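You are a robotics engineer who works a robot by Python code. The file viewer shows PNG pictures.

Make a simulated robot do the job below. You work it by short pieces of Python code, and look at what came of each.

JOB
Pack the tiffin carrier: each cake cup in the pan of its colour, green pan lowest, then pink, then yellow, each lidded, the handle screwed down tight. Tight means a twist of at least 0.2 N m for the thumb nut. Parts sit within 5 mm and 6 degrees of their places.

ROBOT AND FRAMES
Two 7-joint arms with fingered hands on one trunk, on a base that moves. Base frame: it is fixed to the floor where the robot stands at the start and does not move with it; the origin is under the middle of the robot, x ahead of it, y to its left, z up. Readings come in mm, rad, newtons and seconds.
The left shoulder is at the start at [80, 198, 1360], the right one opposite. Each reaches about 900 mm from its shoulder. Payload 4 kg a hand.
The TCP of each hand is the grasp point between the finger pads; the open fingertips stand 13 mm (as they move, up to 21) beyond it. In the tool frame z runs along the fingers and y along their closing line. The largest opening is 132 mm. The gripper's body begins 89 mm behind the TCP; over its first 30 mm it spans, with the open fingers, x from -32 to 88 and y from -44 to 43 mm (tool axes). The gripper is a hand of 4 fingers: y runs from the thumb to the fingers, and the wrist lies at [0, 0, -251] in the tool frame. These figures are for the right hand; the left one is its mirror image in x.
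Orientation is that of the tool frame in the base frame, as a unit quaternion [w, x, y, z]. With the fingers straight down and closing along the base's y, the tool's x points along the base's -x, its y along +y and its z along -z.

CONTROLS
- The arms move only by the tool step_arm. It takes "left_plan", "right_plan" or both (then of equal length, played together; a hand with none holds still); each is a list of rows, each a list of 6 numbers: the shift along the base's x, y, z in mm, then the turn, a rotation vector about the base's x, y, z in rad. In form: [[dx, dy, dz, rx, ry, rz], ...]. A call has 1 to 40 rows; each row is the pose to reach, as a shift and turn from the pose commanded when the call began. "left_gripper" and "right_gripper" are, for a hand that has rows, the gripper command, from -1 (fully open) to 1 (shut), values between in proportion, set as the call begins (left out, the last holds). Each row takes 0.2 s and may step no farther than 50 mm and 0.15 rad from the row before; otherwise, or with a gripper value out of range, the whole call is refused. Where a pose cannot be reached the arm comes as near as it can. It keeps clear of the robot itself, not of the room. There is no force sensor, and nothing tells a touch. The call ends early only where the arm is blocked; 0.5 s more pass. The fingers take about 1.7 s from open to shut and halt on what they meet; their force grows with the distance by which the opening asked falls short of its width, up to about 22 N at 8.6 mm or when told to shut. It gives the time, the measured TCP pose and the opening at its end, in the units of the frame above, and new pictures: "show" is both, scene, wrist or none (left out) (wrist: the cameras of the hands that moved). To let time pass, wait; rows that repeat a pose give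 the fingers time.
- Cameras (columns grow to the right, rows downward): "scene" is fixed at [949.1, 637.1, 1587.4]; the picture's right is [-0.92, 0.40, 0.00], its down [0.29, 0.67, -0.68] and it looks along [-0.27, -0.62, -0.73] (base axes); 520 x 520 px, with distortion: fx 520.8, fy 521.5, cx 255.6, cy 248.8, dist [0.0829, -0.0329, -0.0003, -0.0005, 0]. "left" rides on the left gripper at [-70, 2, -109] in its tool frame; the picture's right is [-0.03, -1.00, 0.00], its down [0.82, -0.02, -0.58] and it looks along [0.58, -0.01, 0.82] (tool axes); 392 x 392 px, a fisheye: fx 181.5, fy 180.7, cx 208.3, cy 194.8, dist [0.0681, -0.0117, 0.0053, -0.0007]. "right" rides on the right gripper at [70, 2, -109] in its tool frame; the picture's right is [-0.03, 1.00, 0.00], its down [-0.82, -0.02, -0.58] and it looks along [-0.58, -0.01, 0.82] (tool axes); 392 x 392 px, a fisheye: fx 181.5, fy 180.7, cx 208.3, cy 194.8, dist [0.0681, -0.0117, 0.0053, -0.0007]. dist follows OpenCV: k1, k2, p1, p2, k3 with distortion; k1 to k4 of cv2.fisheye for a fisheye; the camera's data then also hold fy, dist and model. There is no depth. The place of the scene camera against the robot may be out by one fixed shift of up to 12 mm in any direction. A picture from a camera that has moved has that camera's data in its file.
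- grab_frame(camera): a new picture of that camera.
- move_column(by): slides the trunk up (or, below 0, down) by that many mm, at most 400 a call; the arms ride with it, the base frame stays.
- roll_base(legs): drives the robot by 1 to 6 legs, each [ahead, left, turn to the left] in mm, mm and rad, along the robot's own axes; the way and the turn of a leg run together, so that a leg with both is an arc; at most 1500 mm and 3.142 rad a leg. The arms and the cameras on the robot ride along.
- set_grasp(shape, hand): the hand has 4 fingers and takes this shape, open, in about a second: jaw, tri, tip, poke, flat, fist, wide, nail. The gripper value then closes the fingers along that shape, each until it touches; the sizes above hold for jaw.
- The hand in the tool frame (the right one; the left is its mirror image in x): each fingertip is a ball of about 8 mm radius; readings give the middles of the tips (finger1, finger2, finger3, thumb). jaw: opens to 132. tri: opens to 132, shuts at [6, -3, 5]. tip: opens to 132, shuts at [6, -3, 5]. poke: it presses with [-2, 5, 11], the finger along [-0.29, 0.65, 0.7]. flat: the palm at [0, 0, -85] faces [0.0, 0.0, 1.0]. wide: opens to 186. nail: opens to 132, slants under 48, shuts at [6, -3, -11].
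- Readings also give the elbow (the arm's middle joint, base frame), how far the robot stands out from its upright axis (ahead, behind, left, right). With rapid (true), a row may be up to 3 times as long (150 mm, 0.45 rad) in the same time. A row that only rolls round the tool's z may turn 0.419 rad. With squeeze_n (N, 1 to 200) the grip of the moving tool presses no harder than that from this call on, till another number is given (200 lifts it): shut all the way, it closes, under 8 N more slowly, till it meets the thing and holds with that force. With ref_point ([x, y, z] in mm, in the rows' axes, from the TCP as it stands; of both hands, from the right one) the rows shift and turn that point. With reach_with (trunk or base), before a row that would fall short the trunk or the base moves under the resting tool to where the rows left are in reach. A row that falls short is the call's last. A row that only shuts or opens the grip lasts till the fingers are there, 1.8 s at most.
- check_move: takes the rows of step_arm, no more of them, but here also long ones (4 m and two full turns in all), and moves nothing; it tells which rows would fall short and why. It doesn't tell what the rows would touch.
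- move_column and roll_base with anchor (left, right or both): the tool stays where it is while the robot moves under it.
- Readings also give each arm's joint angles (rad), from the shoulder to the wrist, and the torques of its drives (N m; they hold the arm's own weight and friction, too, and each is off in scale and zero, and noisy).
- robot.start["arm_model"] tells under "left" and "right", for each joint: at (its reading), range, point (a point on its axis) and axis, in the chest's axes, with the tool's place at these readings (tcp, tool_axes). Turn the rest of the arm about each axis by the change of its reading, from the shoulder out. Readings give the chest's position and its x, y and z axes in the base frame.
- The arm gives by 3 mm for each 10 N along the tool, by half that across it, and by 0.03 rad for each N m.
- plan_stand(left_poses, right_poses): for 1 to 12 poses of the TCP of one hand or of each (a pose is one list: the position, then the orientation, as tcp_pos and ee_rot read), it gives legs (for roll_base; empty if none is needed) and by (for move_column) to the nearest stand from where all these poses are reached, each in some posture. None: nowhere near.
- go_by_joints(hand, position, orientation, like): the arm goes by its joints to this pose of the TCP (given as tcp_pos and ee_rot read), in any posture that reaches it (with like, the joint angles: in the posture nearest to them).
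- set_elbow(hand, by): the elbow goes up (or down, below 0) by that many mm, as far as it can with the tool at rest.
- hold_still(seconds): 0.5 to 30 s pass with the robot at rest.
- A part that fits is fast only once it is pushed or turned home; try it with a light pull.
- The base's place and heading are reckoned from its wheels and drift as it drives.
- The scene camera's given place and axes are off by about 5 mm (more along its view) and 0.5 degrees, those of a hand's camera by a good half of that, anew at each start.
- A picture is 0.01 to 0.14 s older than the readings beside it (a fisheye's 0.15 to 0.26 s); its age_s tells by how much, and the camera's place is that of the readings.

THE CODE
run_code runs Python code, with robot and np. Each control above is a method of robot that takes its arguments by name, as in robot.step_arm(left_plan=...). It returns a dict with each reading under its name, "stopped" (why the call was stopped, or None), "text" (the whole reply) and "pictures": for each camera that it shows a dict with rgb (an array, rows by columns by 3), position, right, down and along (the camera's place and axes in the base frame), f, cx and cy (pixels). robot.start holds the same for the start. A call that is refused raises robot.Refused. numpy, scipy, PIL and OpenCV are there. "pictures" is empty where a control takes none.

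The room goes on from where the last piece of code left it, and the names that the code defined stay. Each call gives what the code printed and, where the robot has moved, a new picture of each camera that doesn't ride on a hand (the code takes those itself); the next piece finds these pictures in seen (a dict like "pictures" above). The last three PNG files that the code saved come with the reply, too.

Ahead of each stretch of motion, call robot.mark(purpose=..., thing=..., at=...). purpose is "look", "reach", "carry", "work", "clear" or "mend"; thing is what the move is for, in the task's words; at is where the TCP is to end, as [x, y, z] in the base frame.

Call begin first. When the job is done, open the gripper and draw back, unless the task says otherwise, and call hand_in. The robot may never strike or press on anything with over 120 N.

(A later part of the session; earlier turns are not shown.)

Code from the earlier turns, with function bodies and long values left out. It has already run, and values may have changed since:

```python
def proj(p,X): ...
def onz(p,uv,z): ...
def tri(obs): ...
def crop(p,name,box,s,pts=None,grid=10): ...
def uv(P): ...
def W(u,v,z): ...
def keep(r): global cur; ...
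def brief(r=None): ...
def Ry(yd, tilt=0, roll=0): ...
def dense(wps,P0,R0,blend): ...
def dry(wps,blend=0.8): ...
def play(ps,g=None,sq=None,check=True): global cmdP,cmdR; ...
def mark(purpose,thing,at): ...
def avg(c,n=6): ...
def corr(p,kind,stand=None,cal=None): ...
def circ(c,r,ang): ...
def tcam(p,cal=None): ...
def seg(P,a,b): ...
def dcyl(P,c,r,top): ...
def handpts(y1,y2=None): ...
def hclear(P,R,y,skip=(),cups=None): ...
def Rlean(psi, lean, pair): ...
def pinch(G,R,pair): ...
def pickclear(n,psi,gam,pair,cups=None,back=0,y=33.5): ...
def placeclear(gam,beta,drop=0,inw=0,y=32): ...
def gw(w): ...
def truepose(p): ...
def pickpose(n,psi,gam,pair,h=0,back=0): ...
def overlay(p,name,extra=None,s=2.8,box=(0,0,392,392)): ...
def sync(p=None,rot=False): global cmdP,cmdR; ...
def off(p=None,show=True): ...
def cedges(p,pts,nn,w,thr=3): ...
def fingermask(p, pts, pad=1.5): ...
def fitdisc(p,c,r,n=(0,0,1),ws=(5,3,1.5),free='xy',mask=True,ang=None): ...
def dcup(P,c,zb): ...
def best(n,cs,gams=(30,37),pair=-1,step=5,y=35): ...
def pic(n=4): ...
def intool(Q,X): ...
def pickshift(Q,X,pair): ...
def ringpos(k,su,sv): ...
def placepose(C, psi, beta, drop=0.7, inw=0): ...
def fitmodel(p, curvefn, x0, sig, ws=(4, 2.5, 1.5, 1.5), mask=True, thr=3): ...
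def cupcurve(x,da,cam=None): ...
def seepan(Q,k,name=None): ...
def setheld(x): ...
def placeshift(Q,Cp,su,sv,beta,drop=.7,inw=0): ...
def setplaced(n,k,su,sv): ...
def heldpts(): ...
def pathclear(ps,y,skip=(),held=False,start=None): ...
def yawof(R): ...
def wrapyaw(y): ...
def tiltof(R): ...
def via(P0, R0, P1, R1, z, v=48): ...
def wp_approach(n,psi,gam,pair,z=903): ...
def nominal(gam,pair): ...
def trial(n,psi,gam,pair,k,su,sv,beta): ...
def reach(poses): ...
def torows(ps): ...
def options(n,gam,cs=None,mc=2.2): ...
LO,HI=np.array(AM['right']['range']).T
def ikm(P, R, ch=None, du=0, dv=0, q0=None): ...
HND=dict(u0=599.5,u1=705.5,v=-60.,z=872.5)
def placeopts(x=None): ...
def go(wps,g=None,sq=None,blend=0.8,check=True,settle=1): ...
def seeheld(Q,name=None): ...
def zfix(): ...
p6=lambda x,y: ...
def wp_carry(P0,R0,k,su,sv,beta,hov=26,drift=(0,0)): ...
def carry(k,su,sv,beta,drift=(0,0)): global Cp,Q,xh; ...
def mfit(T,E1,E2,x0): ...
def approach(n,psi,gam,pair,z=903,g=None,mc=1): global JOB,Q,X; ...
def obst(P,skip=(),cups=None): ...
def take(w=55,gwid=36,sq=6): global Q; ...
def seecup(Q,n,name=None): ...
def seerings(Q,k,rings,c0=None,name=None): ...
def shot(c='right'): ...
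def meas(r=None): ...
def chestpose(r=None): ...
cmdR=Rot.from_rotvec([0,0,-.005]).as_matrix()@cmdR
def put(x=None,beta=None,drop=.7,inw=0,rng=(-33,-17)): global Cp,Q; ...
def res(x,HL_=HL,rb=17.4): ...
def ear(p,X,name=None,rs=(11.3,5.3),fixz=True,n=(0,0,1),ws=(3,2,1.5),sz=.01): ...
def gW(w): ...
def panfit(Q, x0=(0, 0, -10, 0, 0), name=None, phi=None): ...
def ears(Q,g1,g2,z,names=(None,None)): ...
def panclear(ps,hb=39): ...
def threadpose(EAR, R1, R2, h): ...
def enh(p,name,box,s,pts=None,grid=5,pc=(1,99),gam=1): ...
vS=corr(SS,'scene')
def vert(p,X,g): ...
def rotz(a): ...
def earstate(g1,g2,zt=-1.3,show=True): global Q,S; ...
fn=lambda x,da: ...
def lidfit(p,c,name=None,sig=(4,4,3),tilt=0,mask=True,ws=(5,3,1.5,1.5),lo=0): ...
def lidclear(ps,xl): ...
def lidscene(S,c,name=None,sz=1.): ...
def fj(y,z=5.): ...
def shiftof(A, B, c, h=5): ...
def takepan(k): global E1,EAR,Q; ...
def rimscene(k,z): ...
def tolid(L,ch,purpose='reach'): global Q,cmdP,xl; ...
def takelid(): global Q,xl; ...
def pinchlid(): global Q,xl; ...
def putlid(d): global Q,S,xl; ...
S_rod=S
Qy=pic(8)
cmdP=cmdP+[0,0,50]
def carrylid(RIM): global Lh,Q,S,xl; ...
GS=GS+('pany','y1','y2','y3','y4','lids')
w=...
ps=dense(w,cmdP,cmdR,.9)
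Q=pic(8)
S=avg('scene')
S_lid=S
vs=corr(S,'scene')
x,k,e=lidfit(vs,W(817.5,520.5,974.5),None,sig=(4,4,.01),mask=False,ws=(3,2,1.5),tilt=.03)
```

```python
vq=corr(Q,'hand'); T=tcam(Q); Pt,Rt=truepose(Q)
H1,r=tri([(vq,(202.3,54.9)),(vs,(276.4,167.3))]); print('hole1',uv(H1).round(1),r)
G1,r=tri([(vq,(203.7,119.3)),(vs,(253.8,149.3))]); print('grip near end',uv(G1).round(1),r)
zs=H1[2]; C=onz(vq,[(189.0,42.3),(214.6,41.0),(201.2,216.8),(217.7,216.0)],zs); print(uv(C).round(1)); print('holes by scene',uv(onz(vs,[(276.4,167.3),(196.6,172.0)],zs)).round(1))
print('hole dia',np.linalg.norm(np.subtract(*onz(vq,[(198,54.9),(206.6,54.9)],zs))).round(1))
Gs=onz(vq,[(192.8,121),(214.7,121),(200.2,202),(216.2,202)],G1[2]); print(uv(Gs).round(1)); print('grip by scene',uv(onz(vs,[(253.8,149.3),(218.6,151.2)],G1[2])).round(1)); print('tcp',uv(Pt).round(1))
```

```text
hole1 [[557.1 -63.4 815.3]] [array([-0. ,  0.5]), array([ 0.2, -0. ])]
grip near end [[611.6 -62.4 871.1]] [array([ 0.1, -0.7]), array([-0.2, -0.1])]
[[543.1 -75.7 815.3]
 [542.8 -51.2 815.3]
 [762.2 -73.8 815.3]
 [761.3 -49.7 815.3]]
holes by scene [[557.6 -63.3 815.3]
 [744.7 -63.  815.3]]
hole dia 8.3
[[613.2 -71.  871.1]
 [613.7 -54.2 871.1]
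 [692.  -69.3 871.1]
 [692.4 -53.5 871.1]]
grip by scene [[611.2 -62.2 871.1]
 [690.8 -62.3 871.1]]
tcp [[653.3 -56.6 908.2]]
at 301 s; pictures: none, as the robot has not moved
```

```python
tgt=cmdP+(W(651.5,-62.0,875.0)-Pt); R=rotz(.005)@cmdR
go([(tgt+[0,0,14],R,14),(tgt,R,11)],blend=.4); Q=pic(6); off(Q); T=tcam(Q)
def holefit(p,X,r=4.15,name=None,ws=(3,2,1.5),n=(0,0,1)):
    an=np.linspace(0,2*np.pi,28,endpoint=False); fn=lambda x,da: circ(np.r_[x[:2],X[2]],x[2],an+da)
    x,k,e,cv=fitmodel(p,fn,np.r_[X[:2],r],[4,4,.3],ws=ws,mask=False)
    if name: m=cv.mean(0).astype(int); enh(p,name,(m[0]-25,m[1]-25,m[0]+25,m[1]+25),16,cv,5)
    return np.r_[x[:2],X[2]],x[2],k,e
h,r,k,e=holefit(T,np.array([94.,-1,59.7]),name='b.png',ws=(5,3,1.5)); print(h.round(1),r,k,e)
enh(Q,'a.png',(160,100,270,250),7,proj(T,[[x,y,4] for x in np.arange(-40,41,5) for y in (-8,8)]),10,(0,95),.7)
```

```text
true-cmd uvz [ 2.2  1.6 -5.2] mrad [-0.  1. -5.] reading-cmd [ 2.   3.2 -4.7]
[94.5 -0.5 59.7] 3.7164882842956257 28 0.09
at 302 s; pictures: scene, b.png, a.png
```

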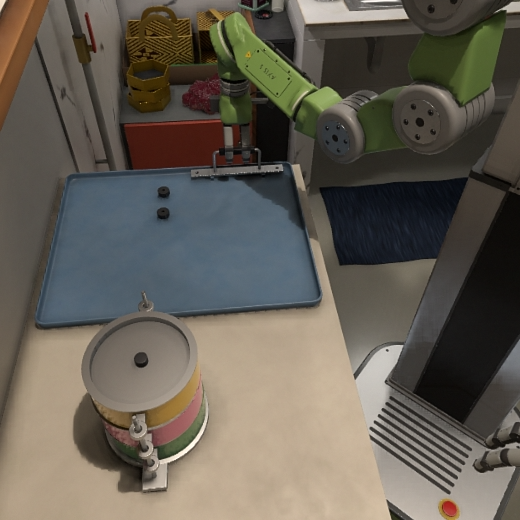

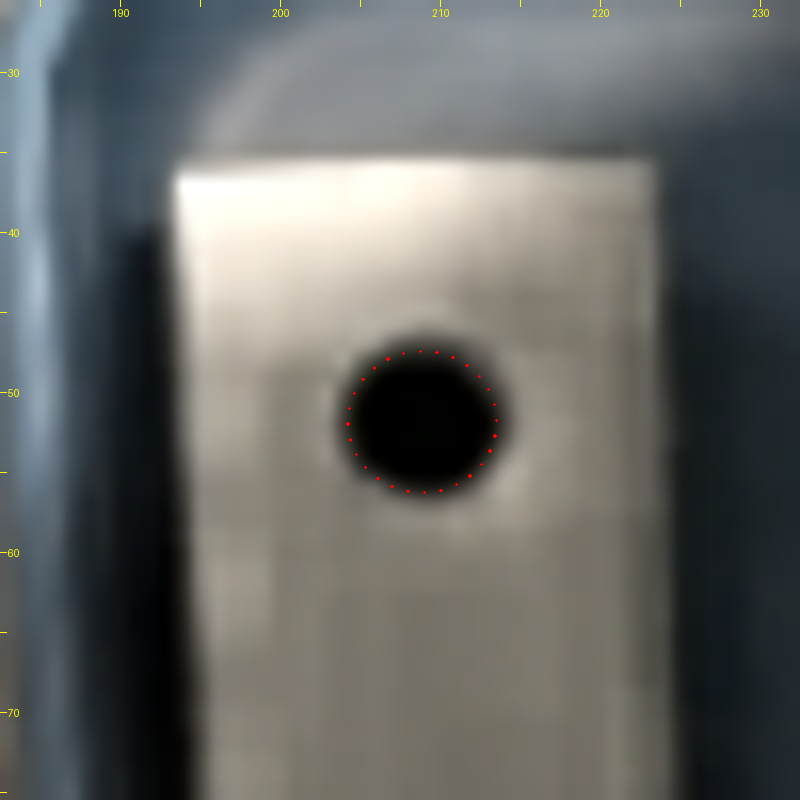

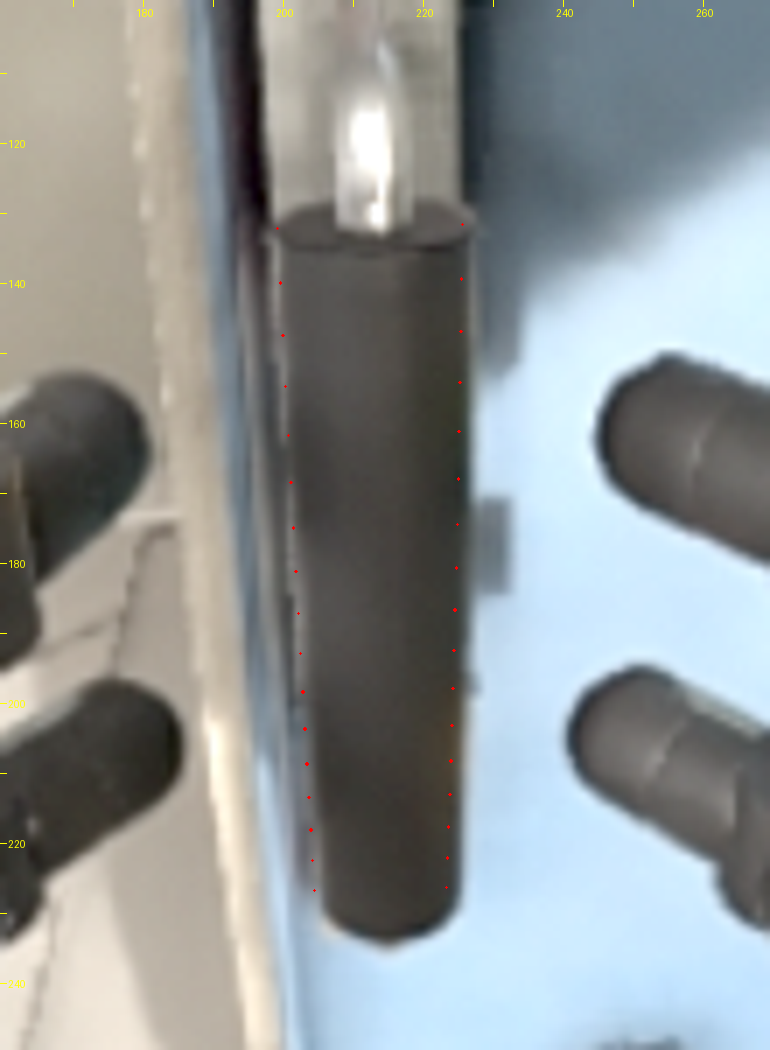

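```python
play([(cmdP+[0,0,1.]+cmdR[:,1]*.6,rotz(.008)@cmdR)]*5,gW(4),200,False); tp=np.array(cur['right_fingertips']); print(tp.tolist())
if tp[0,1]-tp[3,1]>30: keep(robot.hold_still(seconds=0.5)); tp=np.array(cur['right_fingertips']); print(tp.tolist())
assert 23<tp[0,1]-tp[3,1]<30 and 23<tp[1,1]-tp[2,1]<31
Q=pic(6); off(Q); h0,r,k,e=holefit(tcam(Q),np.array([94.5,-.5,59.3]),ws=(5,3,1.5)); print(h0.round(1),r,k,e,proj(tcam(Q),h0))
mark('carry','handle',W(816.5,521,1040)); keep(robot.move_column(by=45)); cmdP=cmdP+[0,0,45]; brief(); print(cur['right_fingertips'])
Q=pic(8); off(Q); T=tcam(Q); h1,r,k,e=holefit(T,h0,name='b.png',ws=(5,3,1.5)); print(h1.round(1),r,k,e,proj(T,h1))
enh(Q,'a.png',(160,25,270,250),4.8,None,10,(0,95),.7); S=avg('scene'); enh(S,'c.png',(185,115,290,186),10,None,5)
```

```text
[[17.9, 13.5, 3.4], [-17.9, 14.5, 4.1], [-18.1, -13.1, 3.9], [17.8, -13.2, 4.3]]
  true-cmd uvz [ 1.8  2.  -4.9] mrad [-0.  0. -6.] reading-cmd [ 1.9  2.9 -5.6]
[95.2  0.5 59.3] 4.032759729126086 28 0.07 [[210.2   50.94]]
t 305.0 stop None uvz [654.6 -59.7 920.5] yaw 0.6 zax [-0. -0. -1.] w 15.4 chest 1396.8 q [ 1.73 -0.14  0.9   1.07  2.3   2.3  -0.19]
[[17.9, 13.5, 3.4], [-17.9, 14.5, 4.1], [-18.1, -13.1, 3.9], [17.8, -13.2, 4.3]]
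  true-cmd uvz [ 2.3  2.1 -3.4] mrad [ 2.  1. -4.] reading-cmd [ 2.5  3.1 -4.3]
[95.   0.6 59.3] 4.294651155896972 28 0.1 [[210.25  51.13]]
scene frame noise 1.0930791924927101 [[949.1, 637.2, 1587.4], [949.1, 637.2, 1587.4]]
at 305 s; pictures: scene, b.png, a.png, c.png
```

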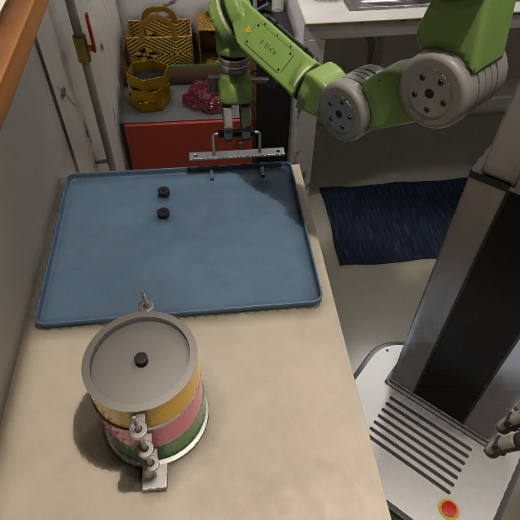

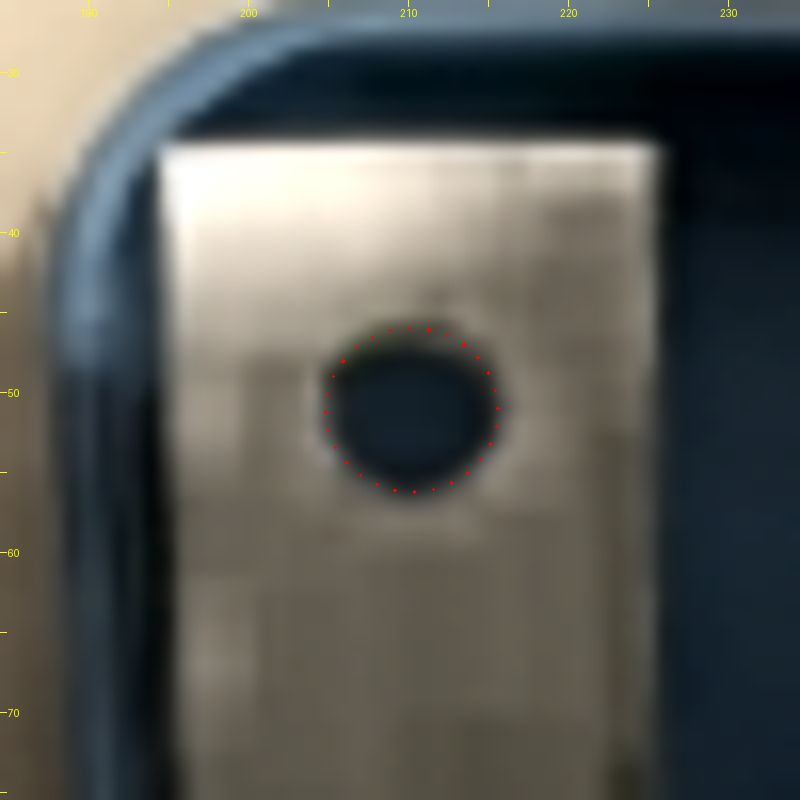

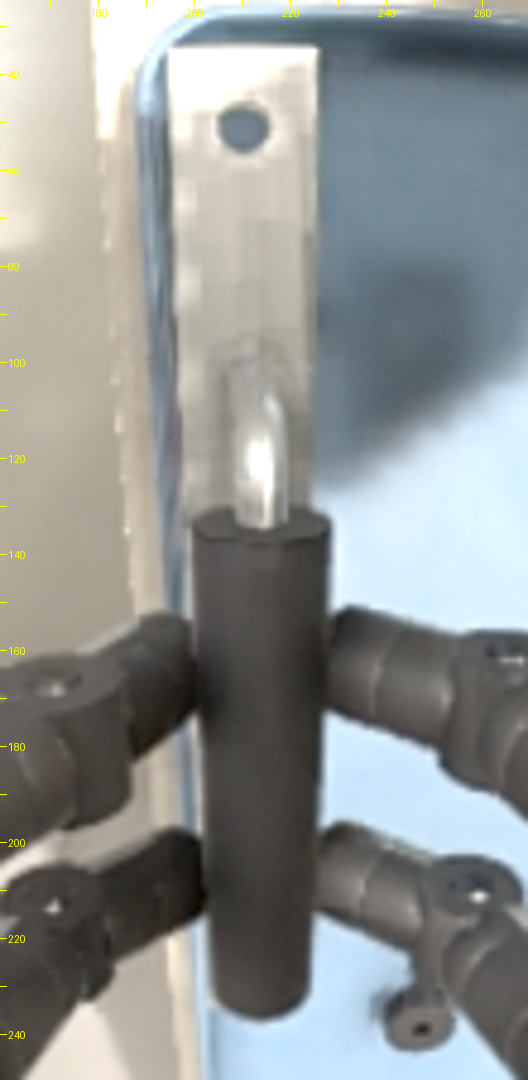

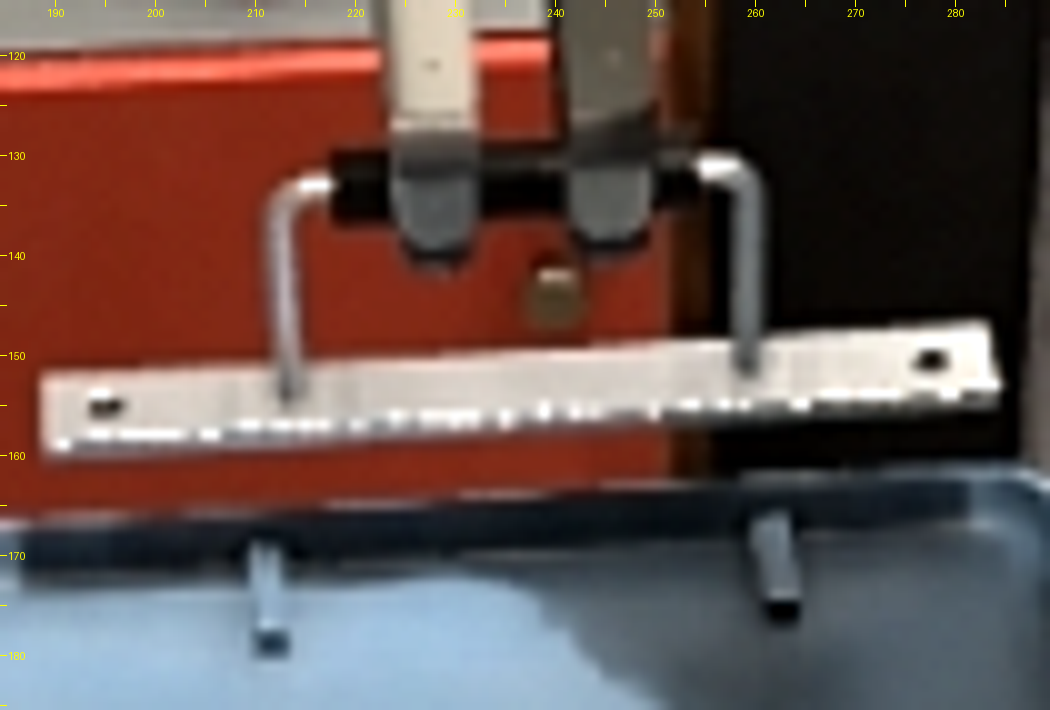

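```python
RODS=uv(np.array([tri([(corr(Qy,'hand'),(356.7,111.2)),(vS,(142.6,291.3))])[0],tri([(corr(Qy,'hand'),(139.8,278.6)),(vS,(133.65,416.85))])[0]])); print(RODS.round(1))
RODS=uv(onz(vS,[(142.6,291.3),(133.65,416.85)],997.0))
HOLE=[h1,h1+[-187,.3,0]]
def strapclear(ps):
    pts=np.array([[x,y,63.5] for x in np.linspace(-107,110,32) for y in (-12,0,13)]); out=[]
    for i,(P,R) in enumerate(ps):
        X=uv(pts@R.T+P-[0,0,4]); d=[np.maximum(np.hypot(X[:,0]-r[0],X[:,1]-r[1])-3,X[:,2]-997).min() for r in RODS]
        d.append(np.maximum(np.hypot(X[:,0]-817,X[:,1]-521)-77,X[:,2]-975).min()); d.append(X[:,2].min()-818); out.append((round(min(d),1),i))
    return min(out)
R=Ry(90); P=W(*RODS.mean(0))+[0,0,11.5+3.5]-R@(HOLE[0]+HOLE[1])/2-W(2.3,2.8,0); print(uv(P))
w=[(W(700,10,945),Ry(10),36),(W(790,170,995),Ry(45),44),(W(805,310,1078),Ry(80),42),(np.r_[P[:2],1080],R,40),(P,R,12)]
ps=dense(w,cmdP,cmdR,.9); print(len(ps),strapclear(ps),[uv(a)[0].round(0).tolist() for a,b in ps[-9:]]); dry(w,.9)
```

```text
[[816.4 426.9 996.2]
 [816.1 614.3 996.6]]
[[ 814.71  519.85 1071.3 ]]
19 (np.float64(6.8), 18) [[801.0, 270.0, 1055.0], [804.0, 301.0, 1072.0], [806.0, 337.0, 1078.0], [808.0, 375.0, 1079.0], [810.0, 414.0, 1079.0], [812.0, 452.0, 1079.0], [813.0, 490.0, 1080.0], [815.0, 519.0, 1077.0], [815.0, 520.0, 1071.0]]
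19 every row is in reach
at 305 s; pictures: scene
```

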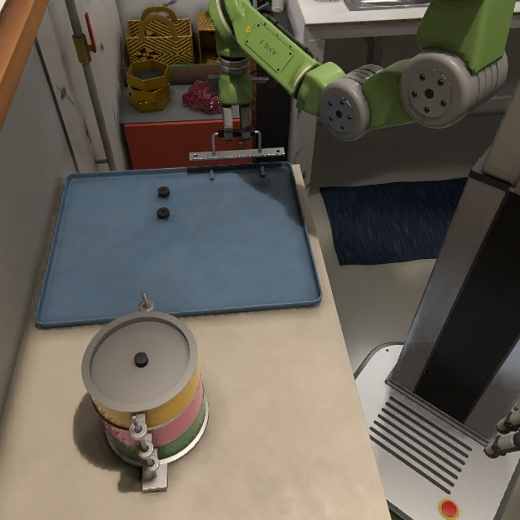

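```python
go(w,blend=.9); brief(); print(cur['right_fingertips'])
Q=pic(10); off(Q); T=tcam(Q); h1,r,k,e=holefit(T,h1,ws=(3,1.5)); print(h1.round(1),r,k,e,proj(T,h1)); vq=corr(Q,'hand'); Pt,Rt=truepose(Q); print('hole 1',uv(Pt+Rt@h1).round(1))
enh(Q,'a.png',(185,25,235,85),16,proj(vq,[W(*RODS[0])]),5); S=avg('scene',10); vs=corr(S,'scene'); enh(S,'b.png',(112,385,156,440),17,proj(vs,[W(*RODS[1]),Pt+Rt@HOLE[1]]),5)
```

```text
t 309.9 stop None uvz [ 819.2  525.3 1065.2] yaw 89.7 zax [-0. -0. -1.] w 15.8 chest 1404.3 q [ 0.28  0.13  1.21  0.63  2.09  2.58 -0.52]
[[18.2, 12.8, 4.2], [-17.8, 12.9, 4.2], [-18.1, -13.1, 3.9], [17.8, -13.2, 4.3]]
  true-cmd uvz [ 2.2  2.8 -4.4] mrad [ 0.  2. -4.] reading-cmd [ 2.6  2.5 -6.1]
[94.3  1.3 59.3] 4.235960355617243 25 0.08 [[211.26  51.93]]
hole 1 [[ 815.1  428.3 1007.6]]
scene frame noise 1.0938303319409415 [[949.1, 637.2, 1587.4], [949.1, 637.2, 1587.4]]
at 310 s; pictures: scene, a.png, b.png
```

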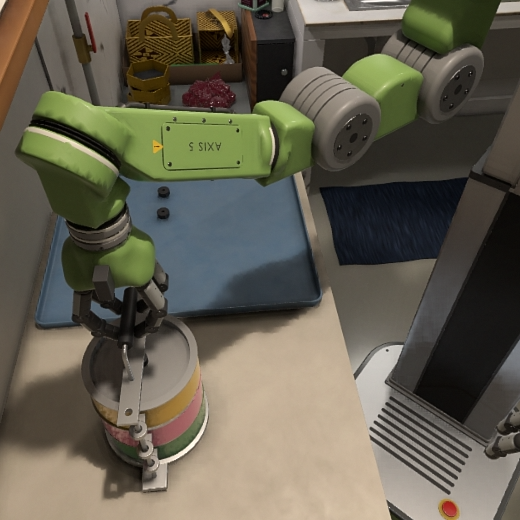

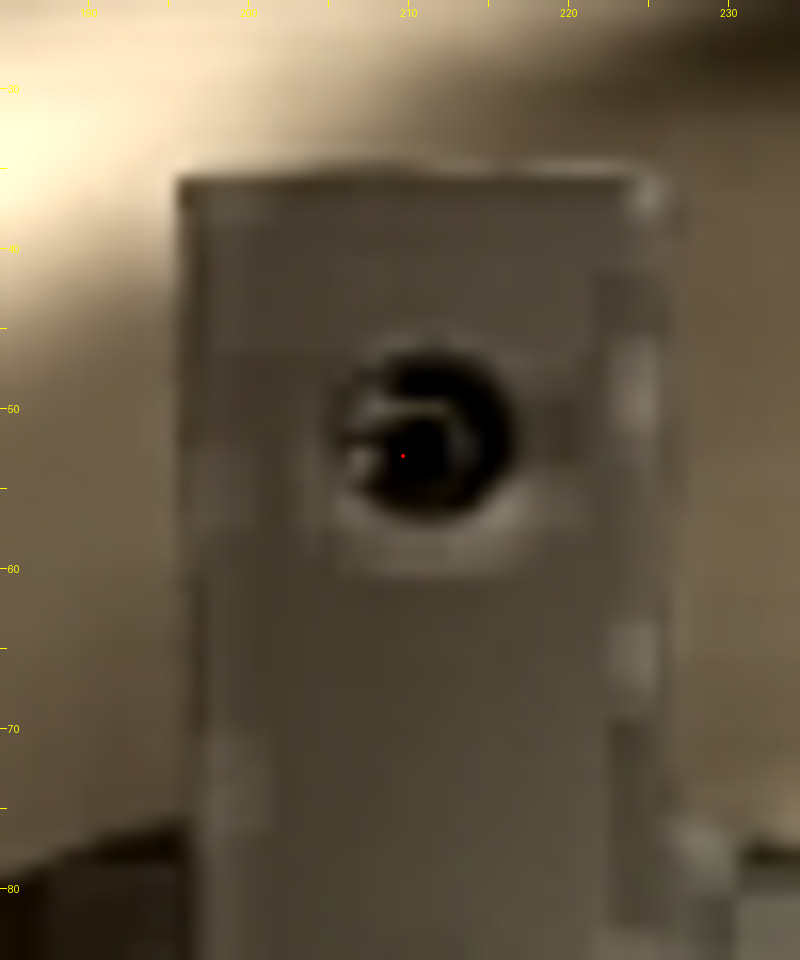

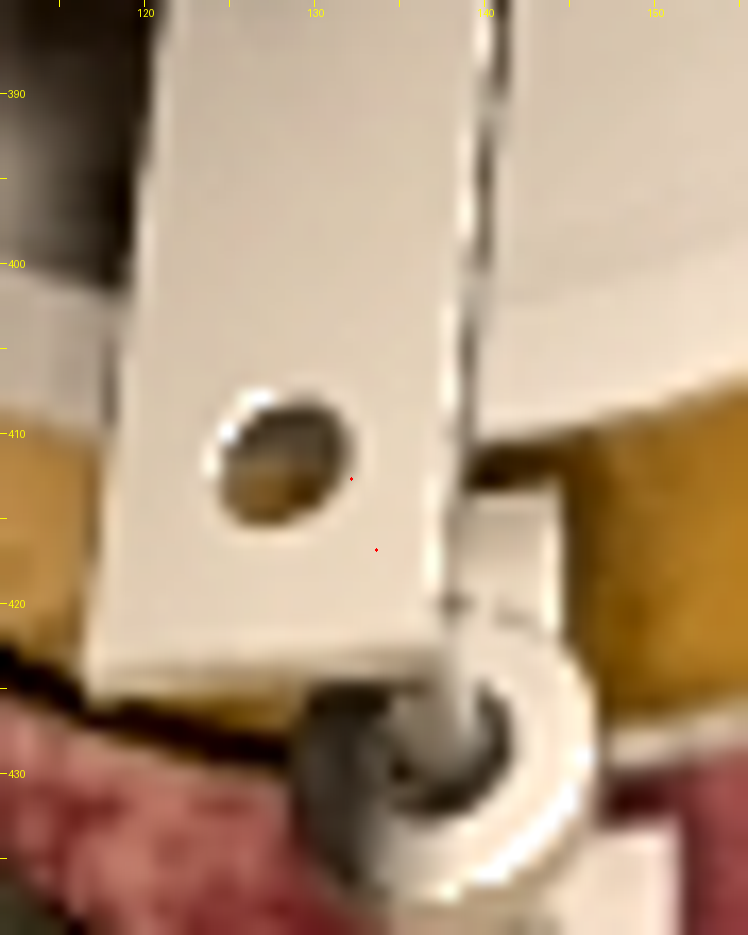

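```python
def hole2(g,H1w):
    h,r,k,e=holefit(vs,onz(vs,[g],H1w[2])[0],r=4.3,ws=(2,1.5),name='c.png'); g=proj(vs,h)[0]
    zs=np.arange(-6,6.1,.1)+H1w[2]; X=np.array([onz(vs,[g],z)[0] for z in zs]); i=np.argmin(abs(np.linalg.norm(X-H1w,axis=1)-187.0))
    print('hole 2 px',g.round(1),round(r,2),k,e,'level',uv(h).round(1),'by length',uv(X[i]).round(1)); return h,X[i],g
H1w=Pt+Rt@h1; h2,X2,g2=hole2((128.2,411.8),H1w); print(RODS.round(1)); print('in tool',(Rt.T@(h2-Pt)).round(1))
enh(Q,'a.png',(160,25,270,250),4.8,proj(T,[[x,y,3] for x in np.arange(-40,41,10) for y in (-8.3,8.3)]),10,(0,95),.7)
```

```text
hole 2 px [128.2 411.8] 4.3 28 0.1 level [[ 820.9  613.1 1007.6]] by length [[ 820.1  615.2 1011.7]]
[[816.3 427.6 997. ]
 [816.3 614.6 997. ]]
in tool [-90.5  -3.8  59.3]
at 310 s; pictures: c.png, a.png
```

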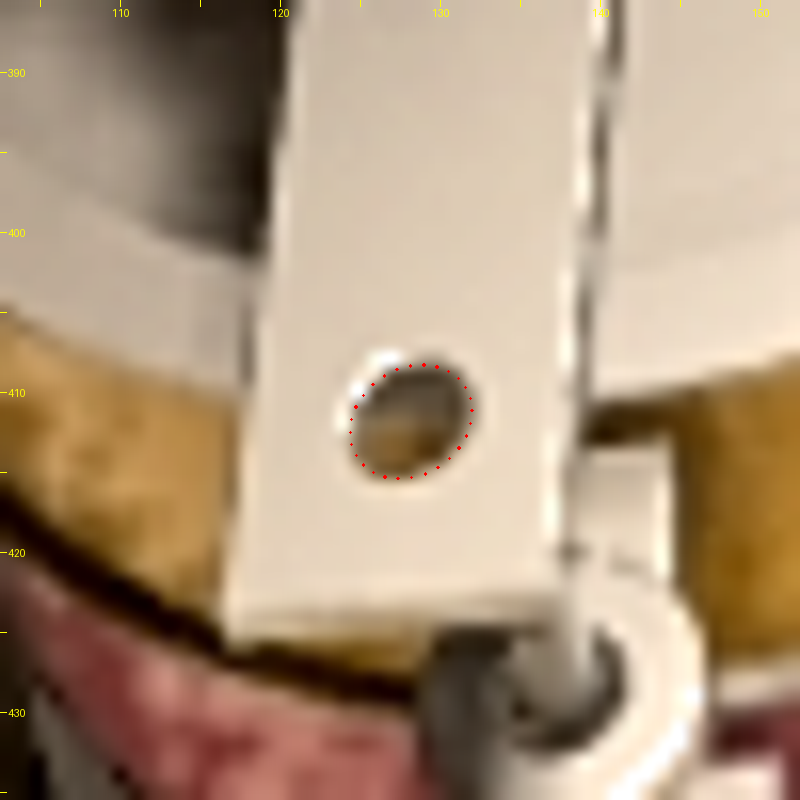

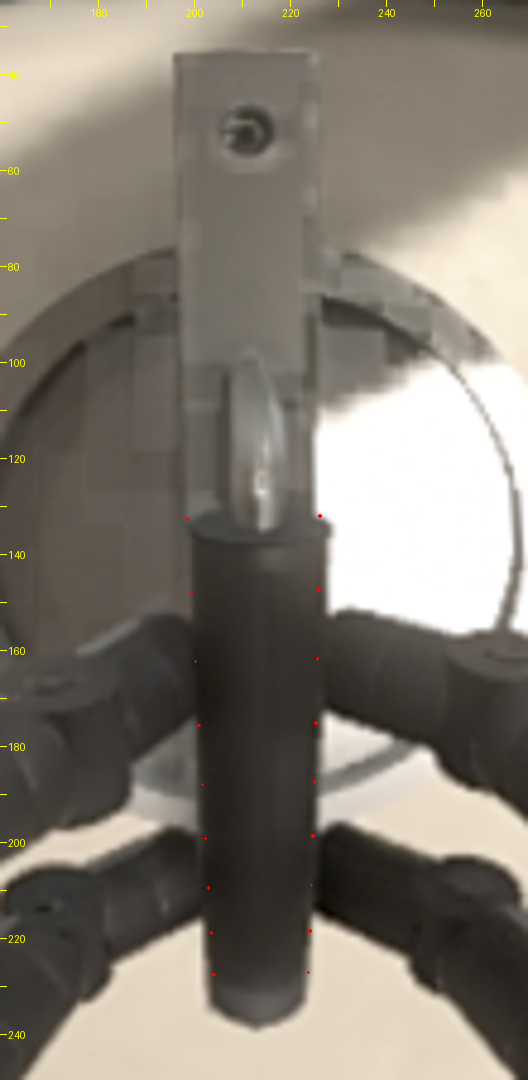

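```python
def strapstate():
    global Q,S,vs,h1,g2,H1w,h2,X2
    Q=pic(10); off(Q); T=tcam(Q); h1,r,k,e=holefit(T,h1,ws=(2,1.5)); vq=corr(Q,'hand'); Pt,Rt=truepose(Q); H1w=Pt+Rt@h1; print('hole 1 px',proj(T,h1).round(1),round(r,2),k,e,uv(H1w).round(1))
    enh(Q,'a.png',(195,36,227,68),24,proj(vq,[W(*RODS[0])]),2); S=avg('scene',10); vs=corr(S,'scene'); h2,X2,g2=hole2(g2,H1w); enh(S,'c.png',(116,398,150,432),22,proj(vs,[W(*RODS[1])]),2)
g2=proj(vs,X2+W(-4,-.5,-4))[0]
go([(cmdP+W(-1.4,-.5,-4),rotz(.028)@cmdR,4)],blend=.3); strapstate()
```

```text
true-cmd uvz [ 1.6  1.6 -5.9] mrad [-1.  6.  1.] reading-cmd [ 3.7  2.2 -4.7]
hole 1 px [[211.3  52.7]] 3.63 25 0.2 [[ 815.9  427.1 1002.4]]
scene frame noise 1.0912902808556073 [[949.1, 637.2, 1587.4], [949.1, 637.2, 1587.4]]
hole 2 px [132.9 412.4] 4.21 28 0.14 level [[ 816.6  611.7 1002.4]] by length [[ 815.6  614.  1007.1]]
at 311 s; pictures: scene, a.png, c.png
```

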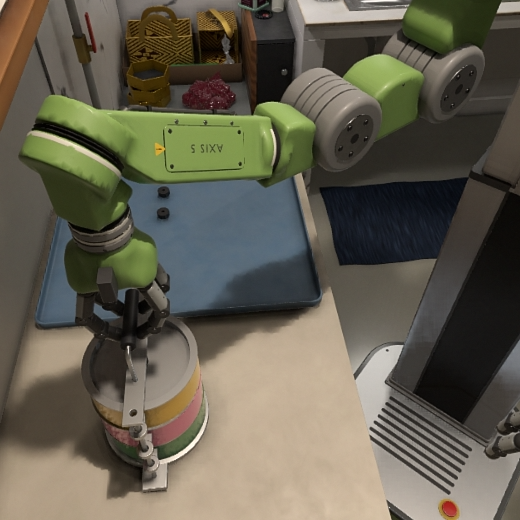

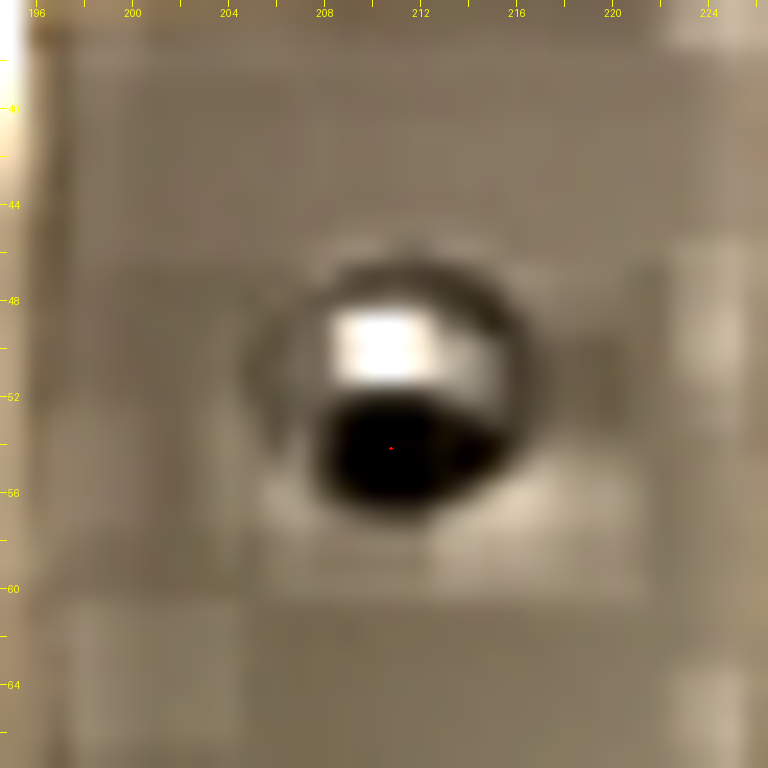

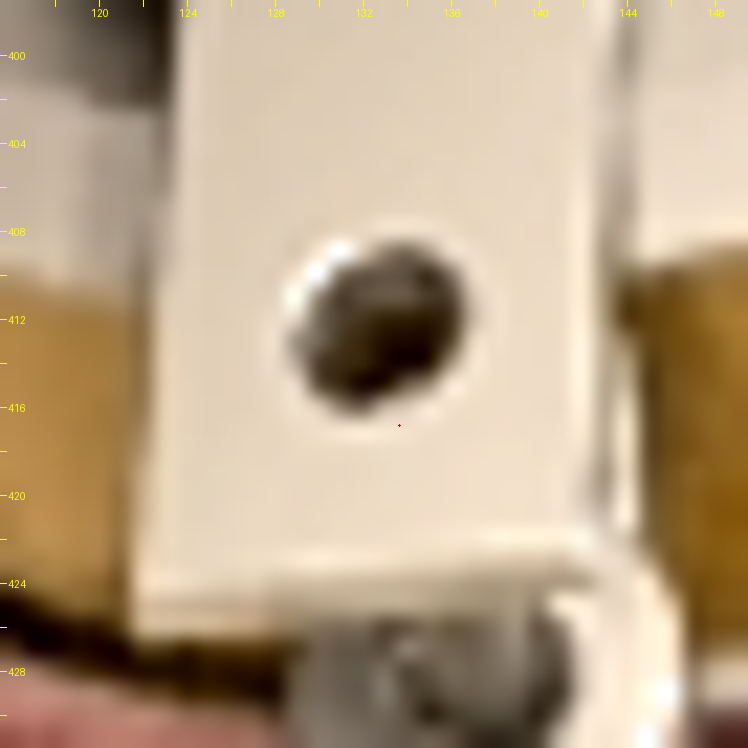

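```python
g2=proj(vs,W(816.3,614.6,993))[0]; hp=proj(tcam(Q),h1)[0]
go([(cmdP+W(.4,.2,-13),None,4.5)],blend=.3); strapstate(); print(cur['right_fingertips'])
```

```text
true-cmd uvz [ 1.9  2.3 -3.1] mrad [-2.  7. -1.] reading-cmd [ 2.6  3.  -4.6]
hole 1 px [[211.8  50.8]] 4.03 25 0.22 [[816.1 426.3 992.3]]
scene frame noise 1.0932843056138097 [[949.1, 637.2, 1587.4], [949.1, 637.2, 1587.4]]
hole 2 px [134.9 418.5] 4.4 24 0.08 level [[815.6 614.5 992.3]] by length [[816.1 613.3 989.9]]
[[18.2, 12.8, 4.2], [-18.3, 12.6, 3.5], [-18.1, -13.1, 3.9], [17.8, -13.2, 4.3]]
at 312 s; pictures: scene, a.png, c.png
```

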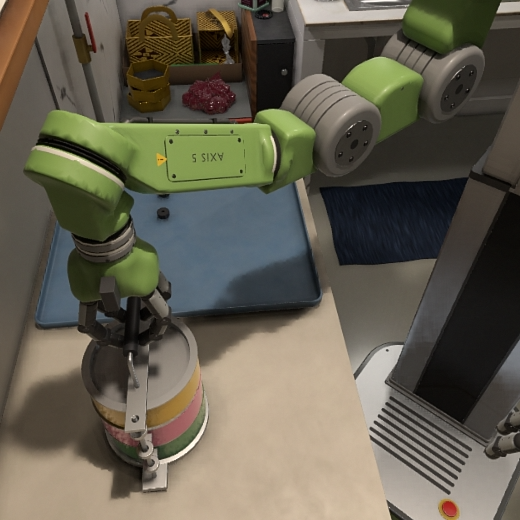

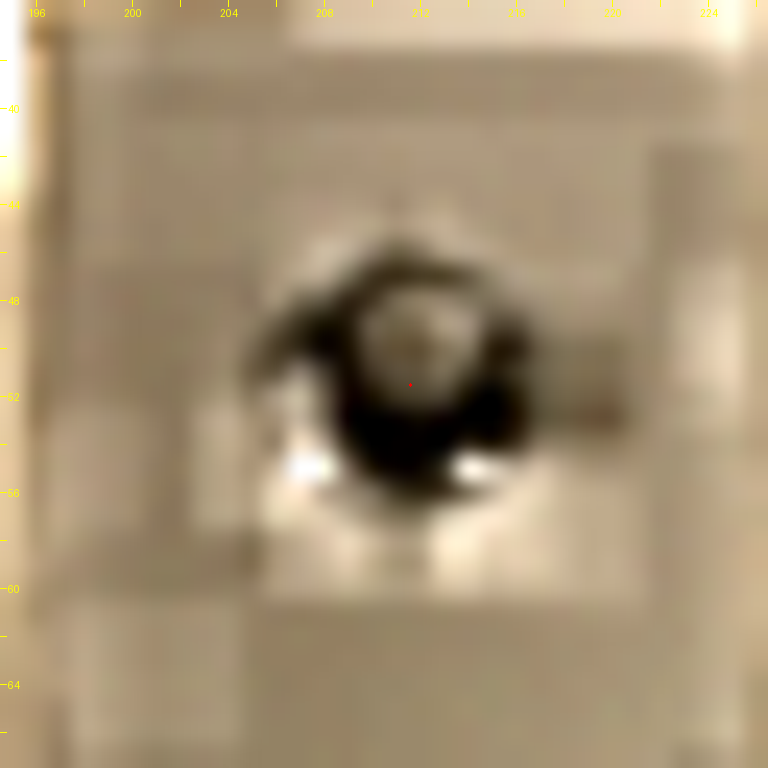

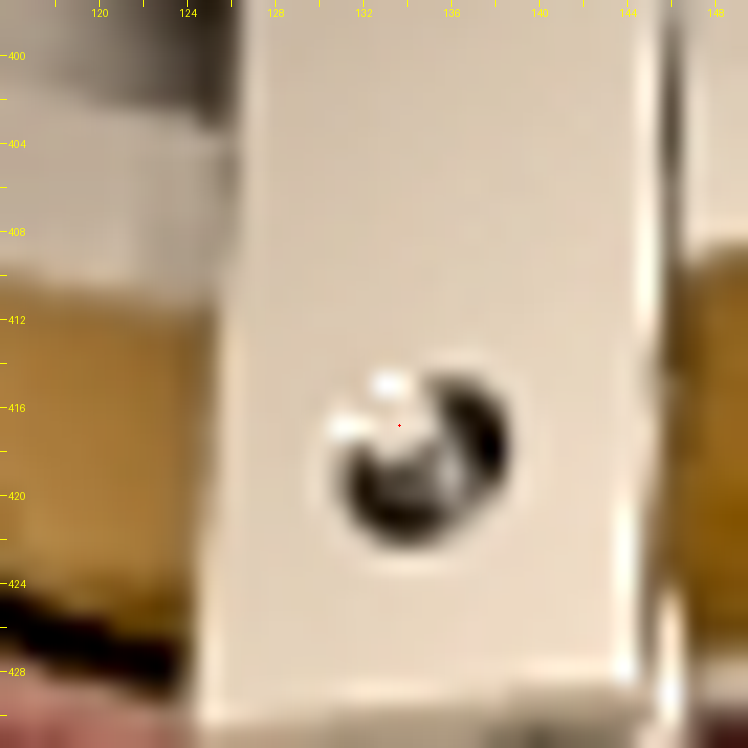

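```python
go([(cmdP+W(.2,0,-12.8),None,6)],blend=.3); Q=pic(); off(Q); Pt,Rt=truepose(Q); print('strap top by hand',(Pt+Rt@h1)[2].round(1),cur['right_fingertips'])
mark('clear','handle',cmdP+[0,0,25]); play([(cmdP,cmdR)]*3,gW(40),200,False); print(cur['right_fingertips']); brief()
Q=pic(8); off(Q); crop(Q,'a.png',(0,0,392,392),2.6,None,20); S=avg('scene',8); enh(S,'c.png',(65,280,225,500),5,None,10)
```

```text
true-cmd uvz [ 2.3  2.2 -3.7] mrad [ 1.  1. -1.] reading-cmd [ 1.8  2.5 -4.8]
strap top by hand 978.4 [[17.5, 8.8, 3.7], [-18.5, 8.6, 3.3], [-18.6, -7.3, 3.6], [18.0, -11.4, 3.7]]
[[18.8, 27.7, 5.6], [-18.5, 27.9, 5.0], [-18.0, -27.8, 5.3], [17.7, -28.6, 4.5]]
t 314.2 stop None uvz [ 817.1  525.4 1036.2] yaw 91.6 zax [-0. -0. -1.] w 40.5 chest 1404.3 q [ 0.28  0.11  1.13  0.69  2.15  2.5  -0.48]
  true-cmd uvz [ 2.3  3.3 -4. ] mrad [-1.  4. -2.] reading-cmd [ 1.3  2.9 -5.3]
scene frame noise 1.0949515664460925 [[949.1, 637.2, 1587.4], [949.1, 637.2, 1587.4]]
at 314 s; pictures: scene, a.png, c.png
```

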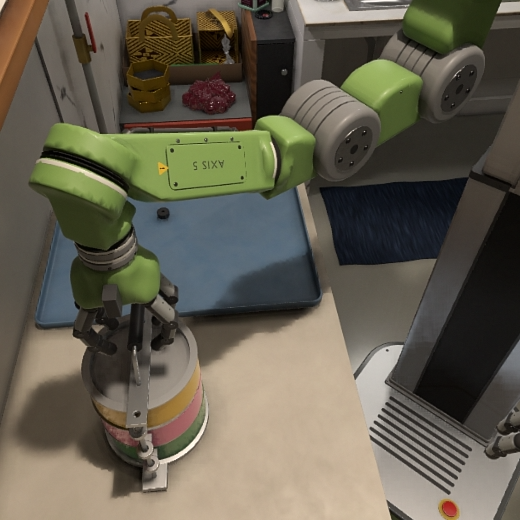

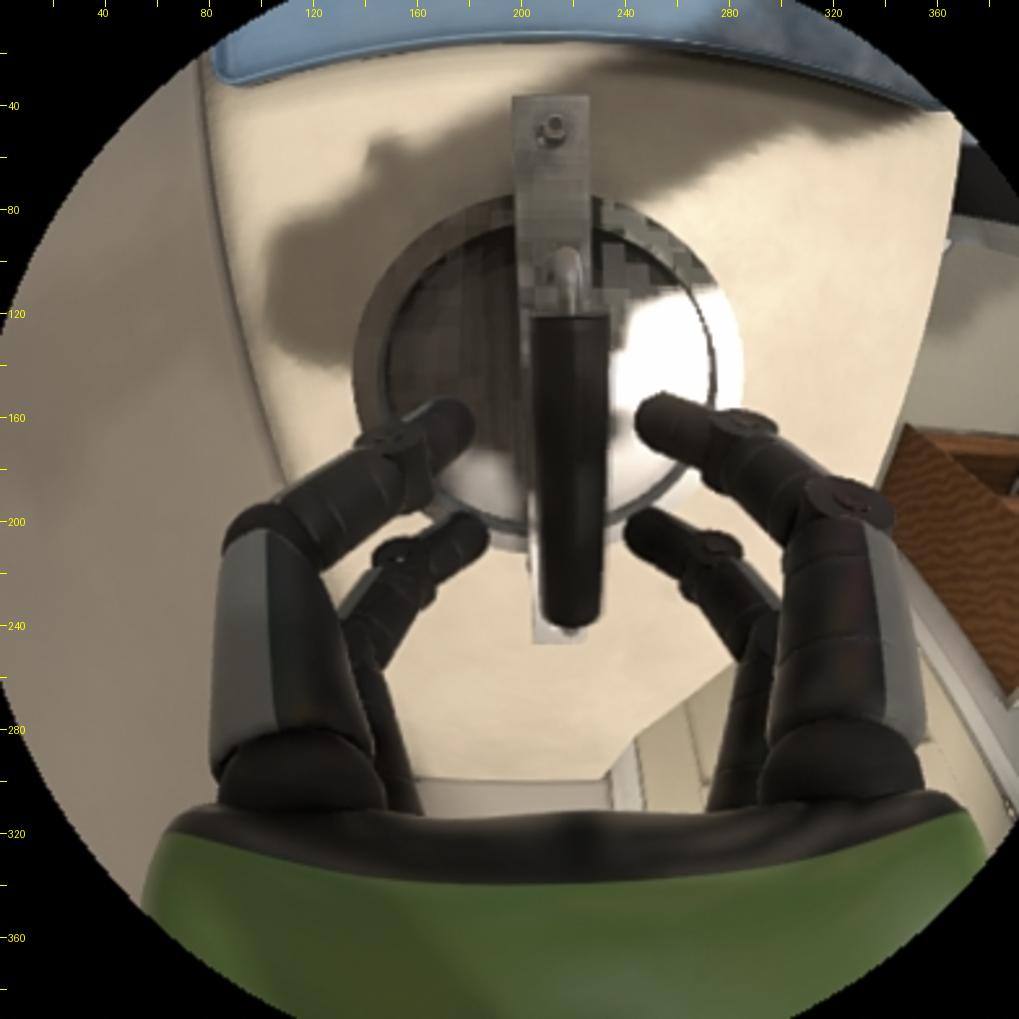

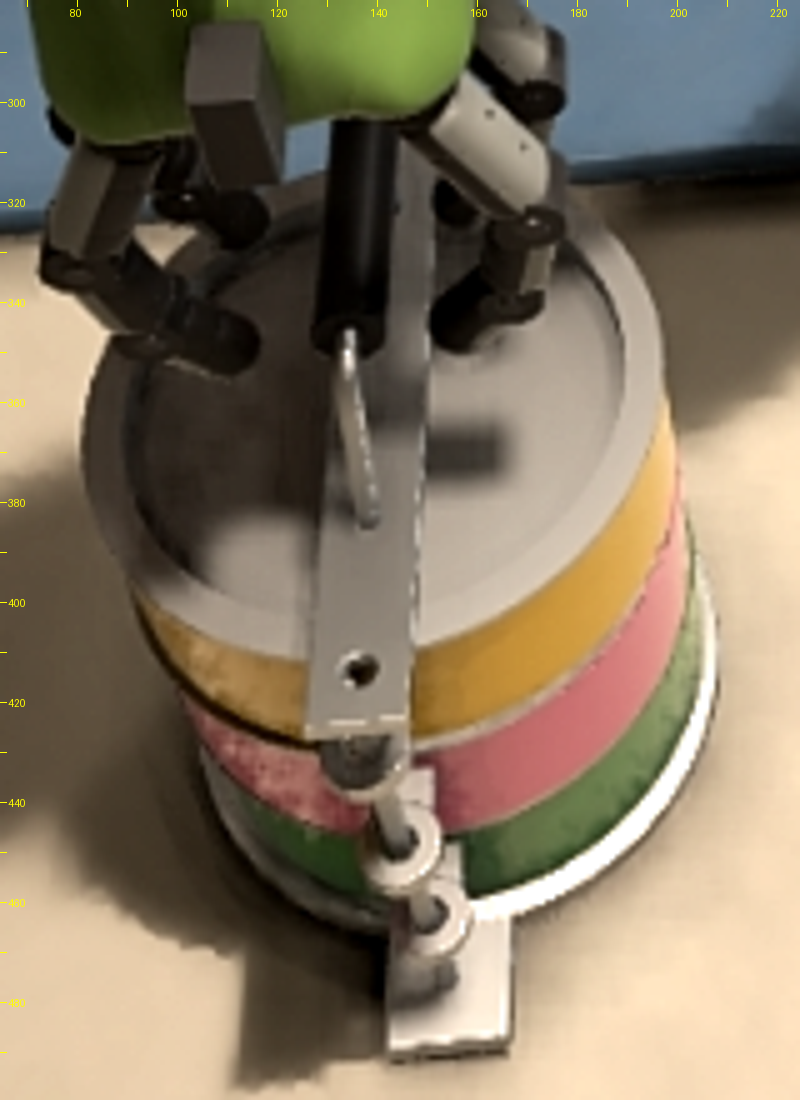

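```python
Q=pic(12); S=avg('scene',12); vs=corr(S,'scene'); vq=corr(Q,'hand'); T=tcam(Q)
enh(S,'a.png',(116,395,156,440),22,proj(vs,[W(*RODS[1])]),2); enh(Q,'b.png',(190,28,240,132),10,proj(vq,[W(*RODS[0])]),5,(1,99),.7); enh(Q,'c.png',(192,205,242,255),16,proj(vq,[W(*RODS[1])]),5,(1,99),.7)
print(shiftof(S_rod,S,(143,489)),shiftof(S_rod,S,(166,487)),shiftof(S_lid,S,(145,448)))
```

```text
scene frame noise 1.0937395440912727 [[949.1, 637.2, 1587.4], [949.1, 637.2, 1587.4]]
(array([0.02, 0.02]), 0.1) (array([-0.01,  0.03]), 0.04) (array([-0.05,  0.04]), 0.07)
at 314 s; pictures: a.png, b.png, c.png
```

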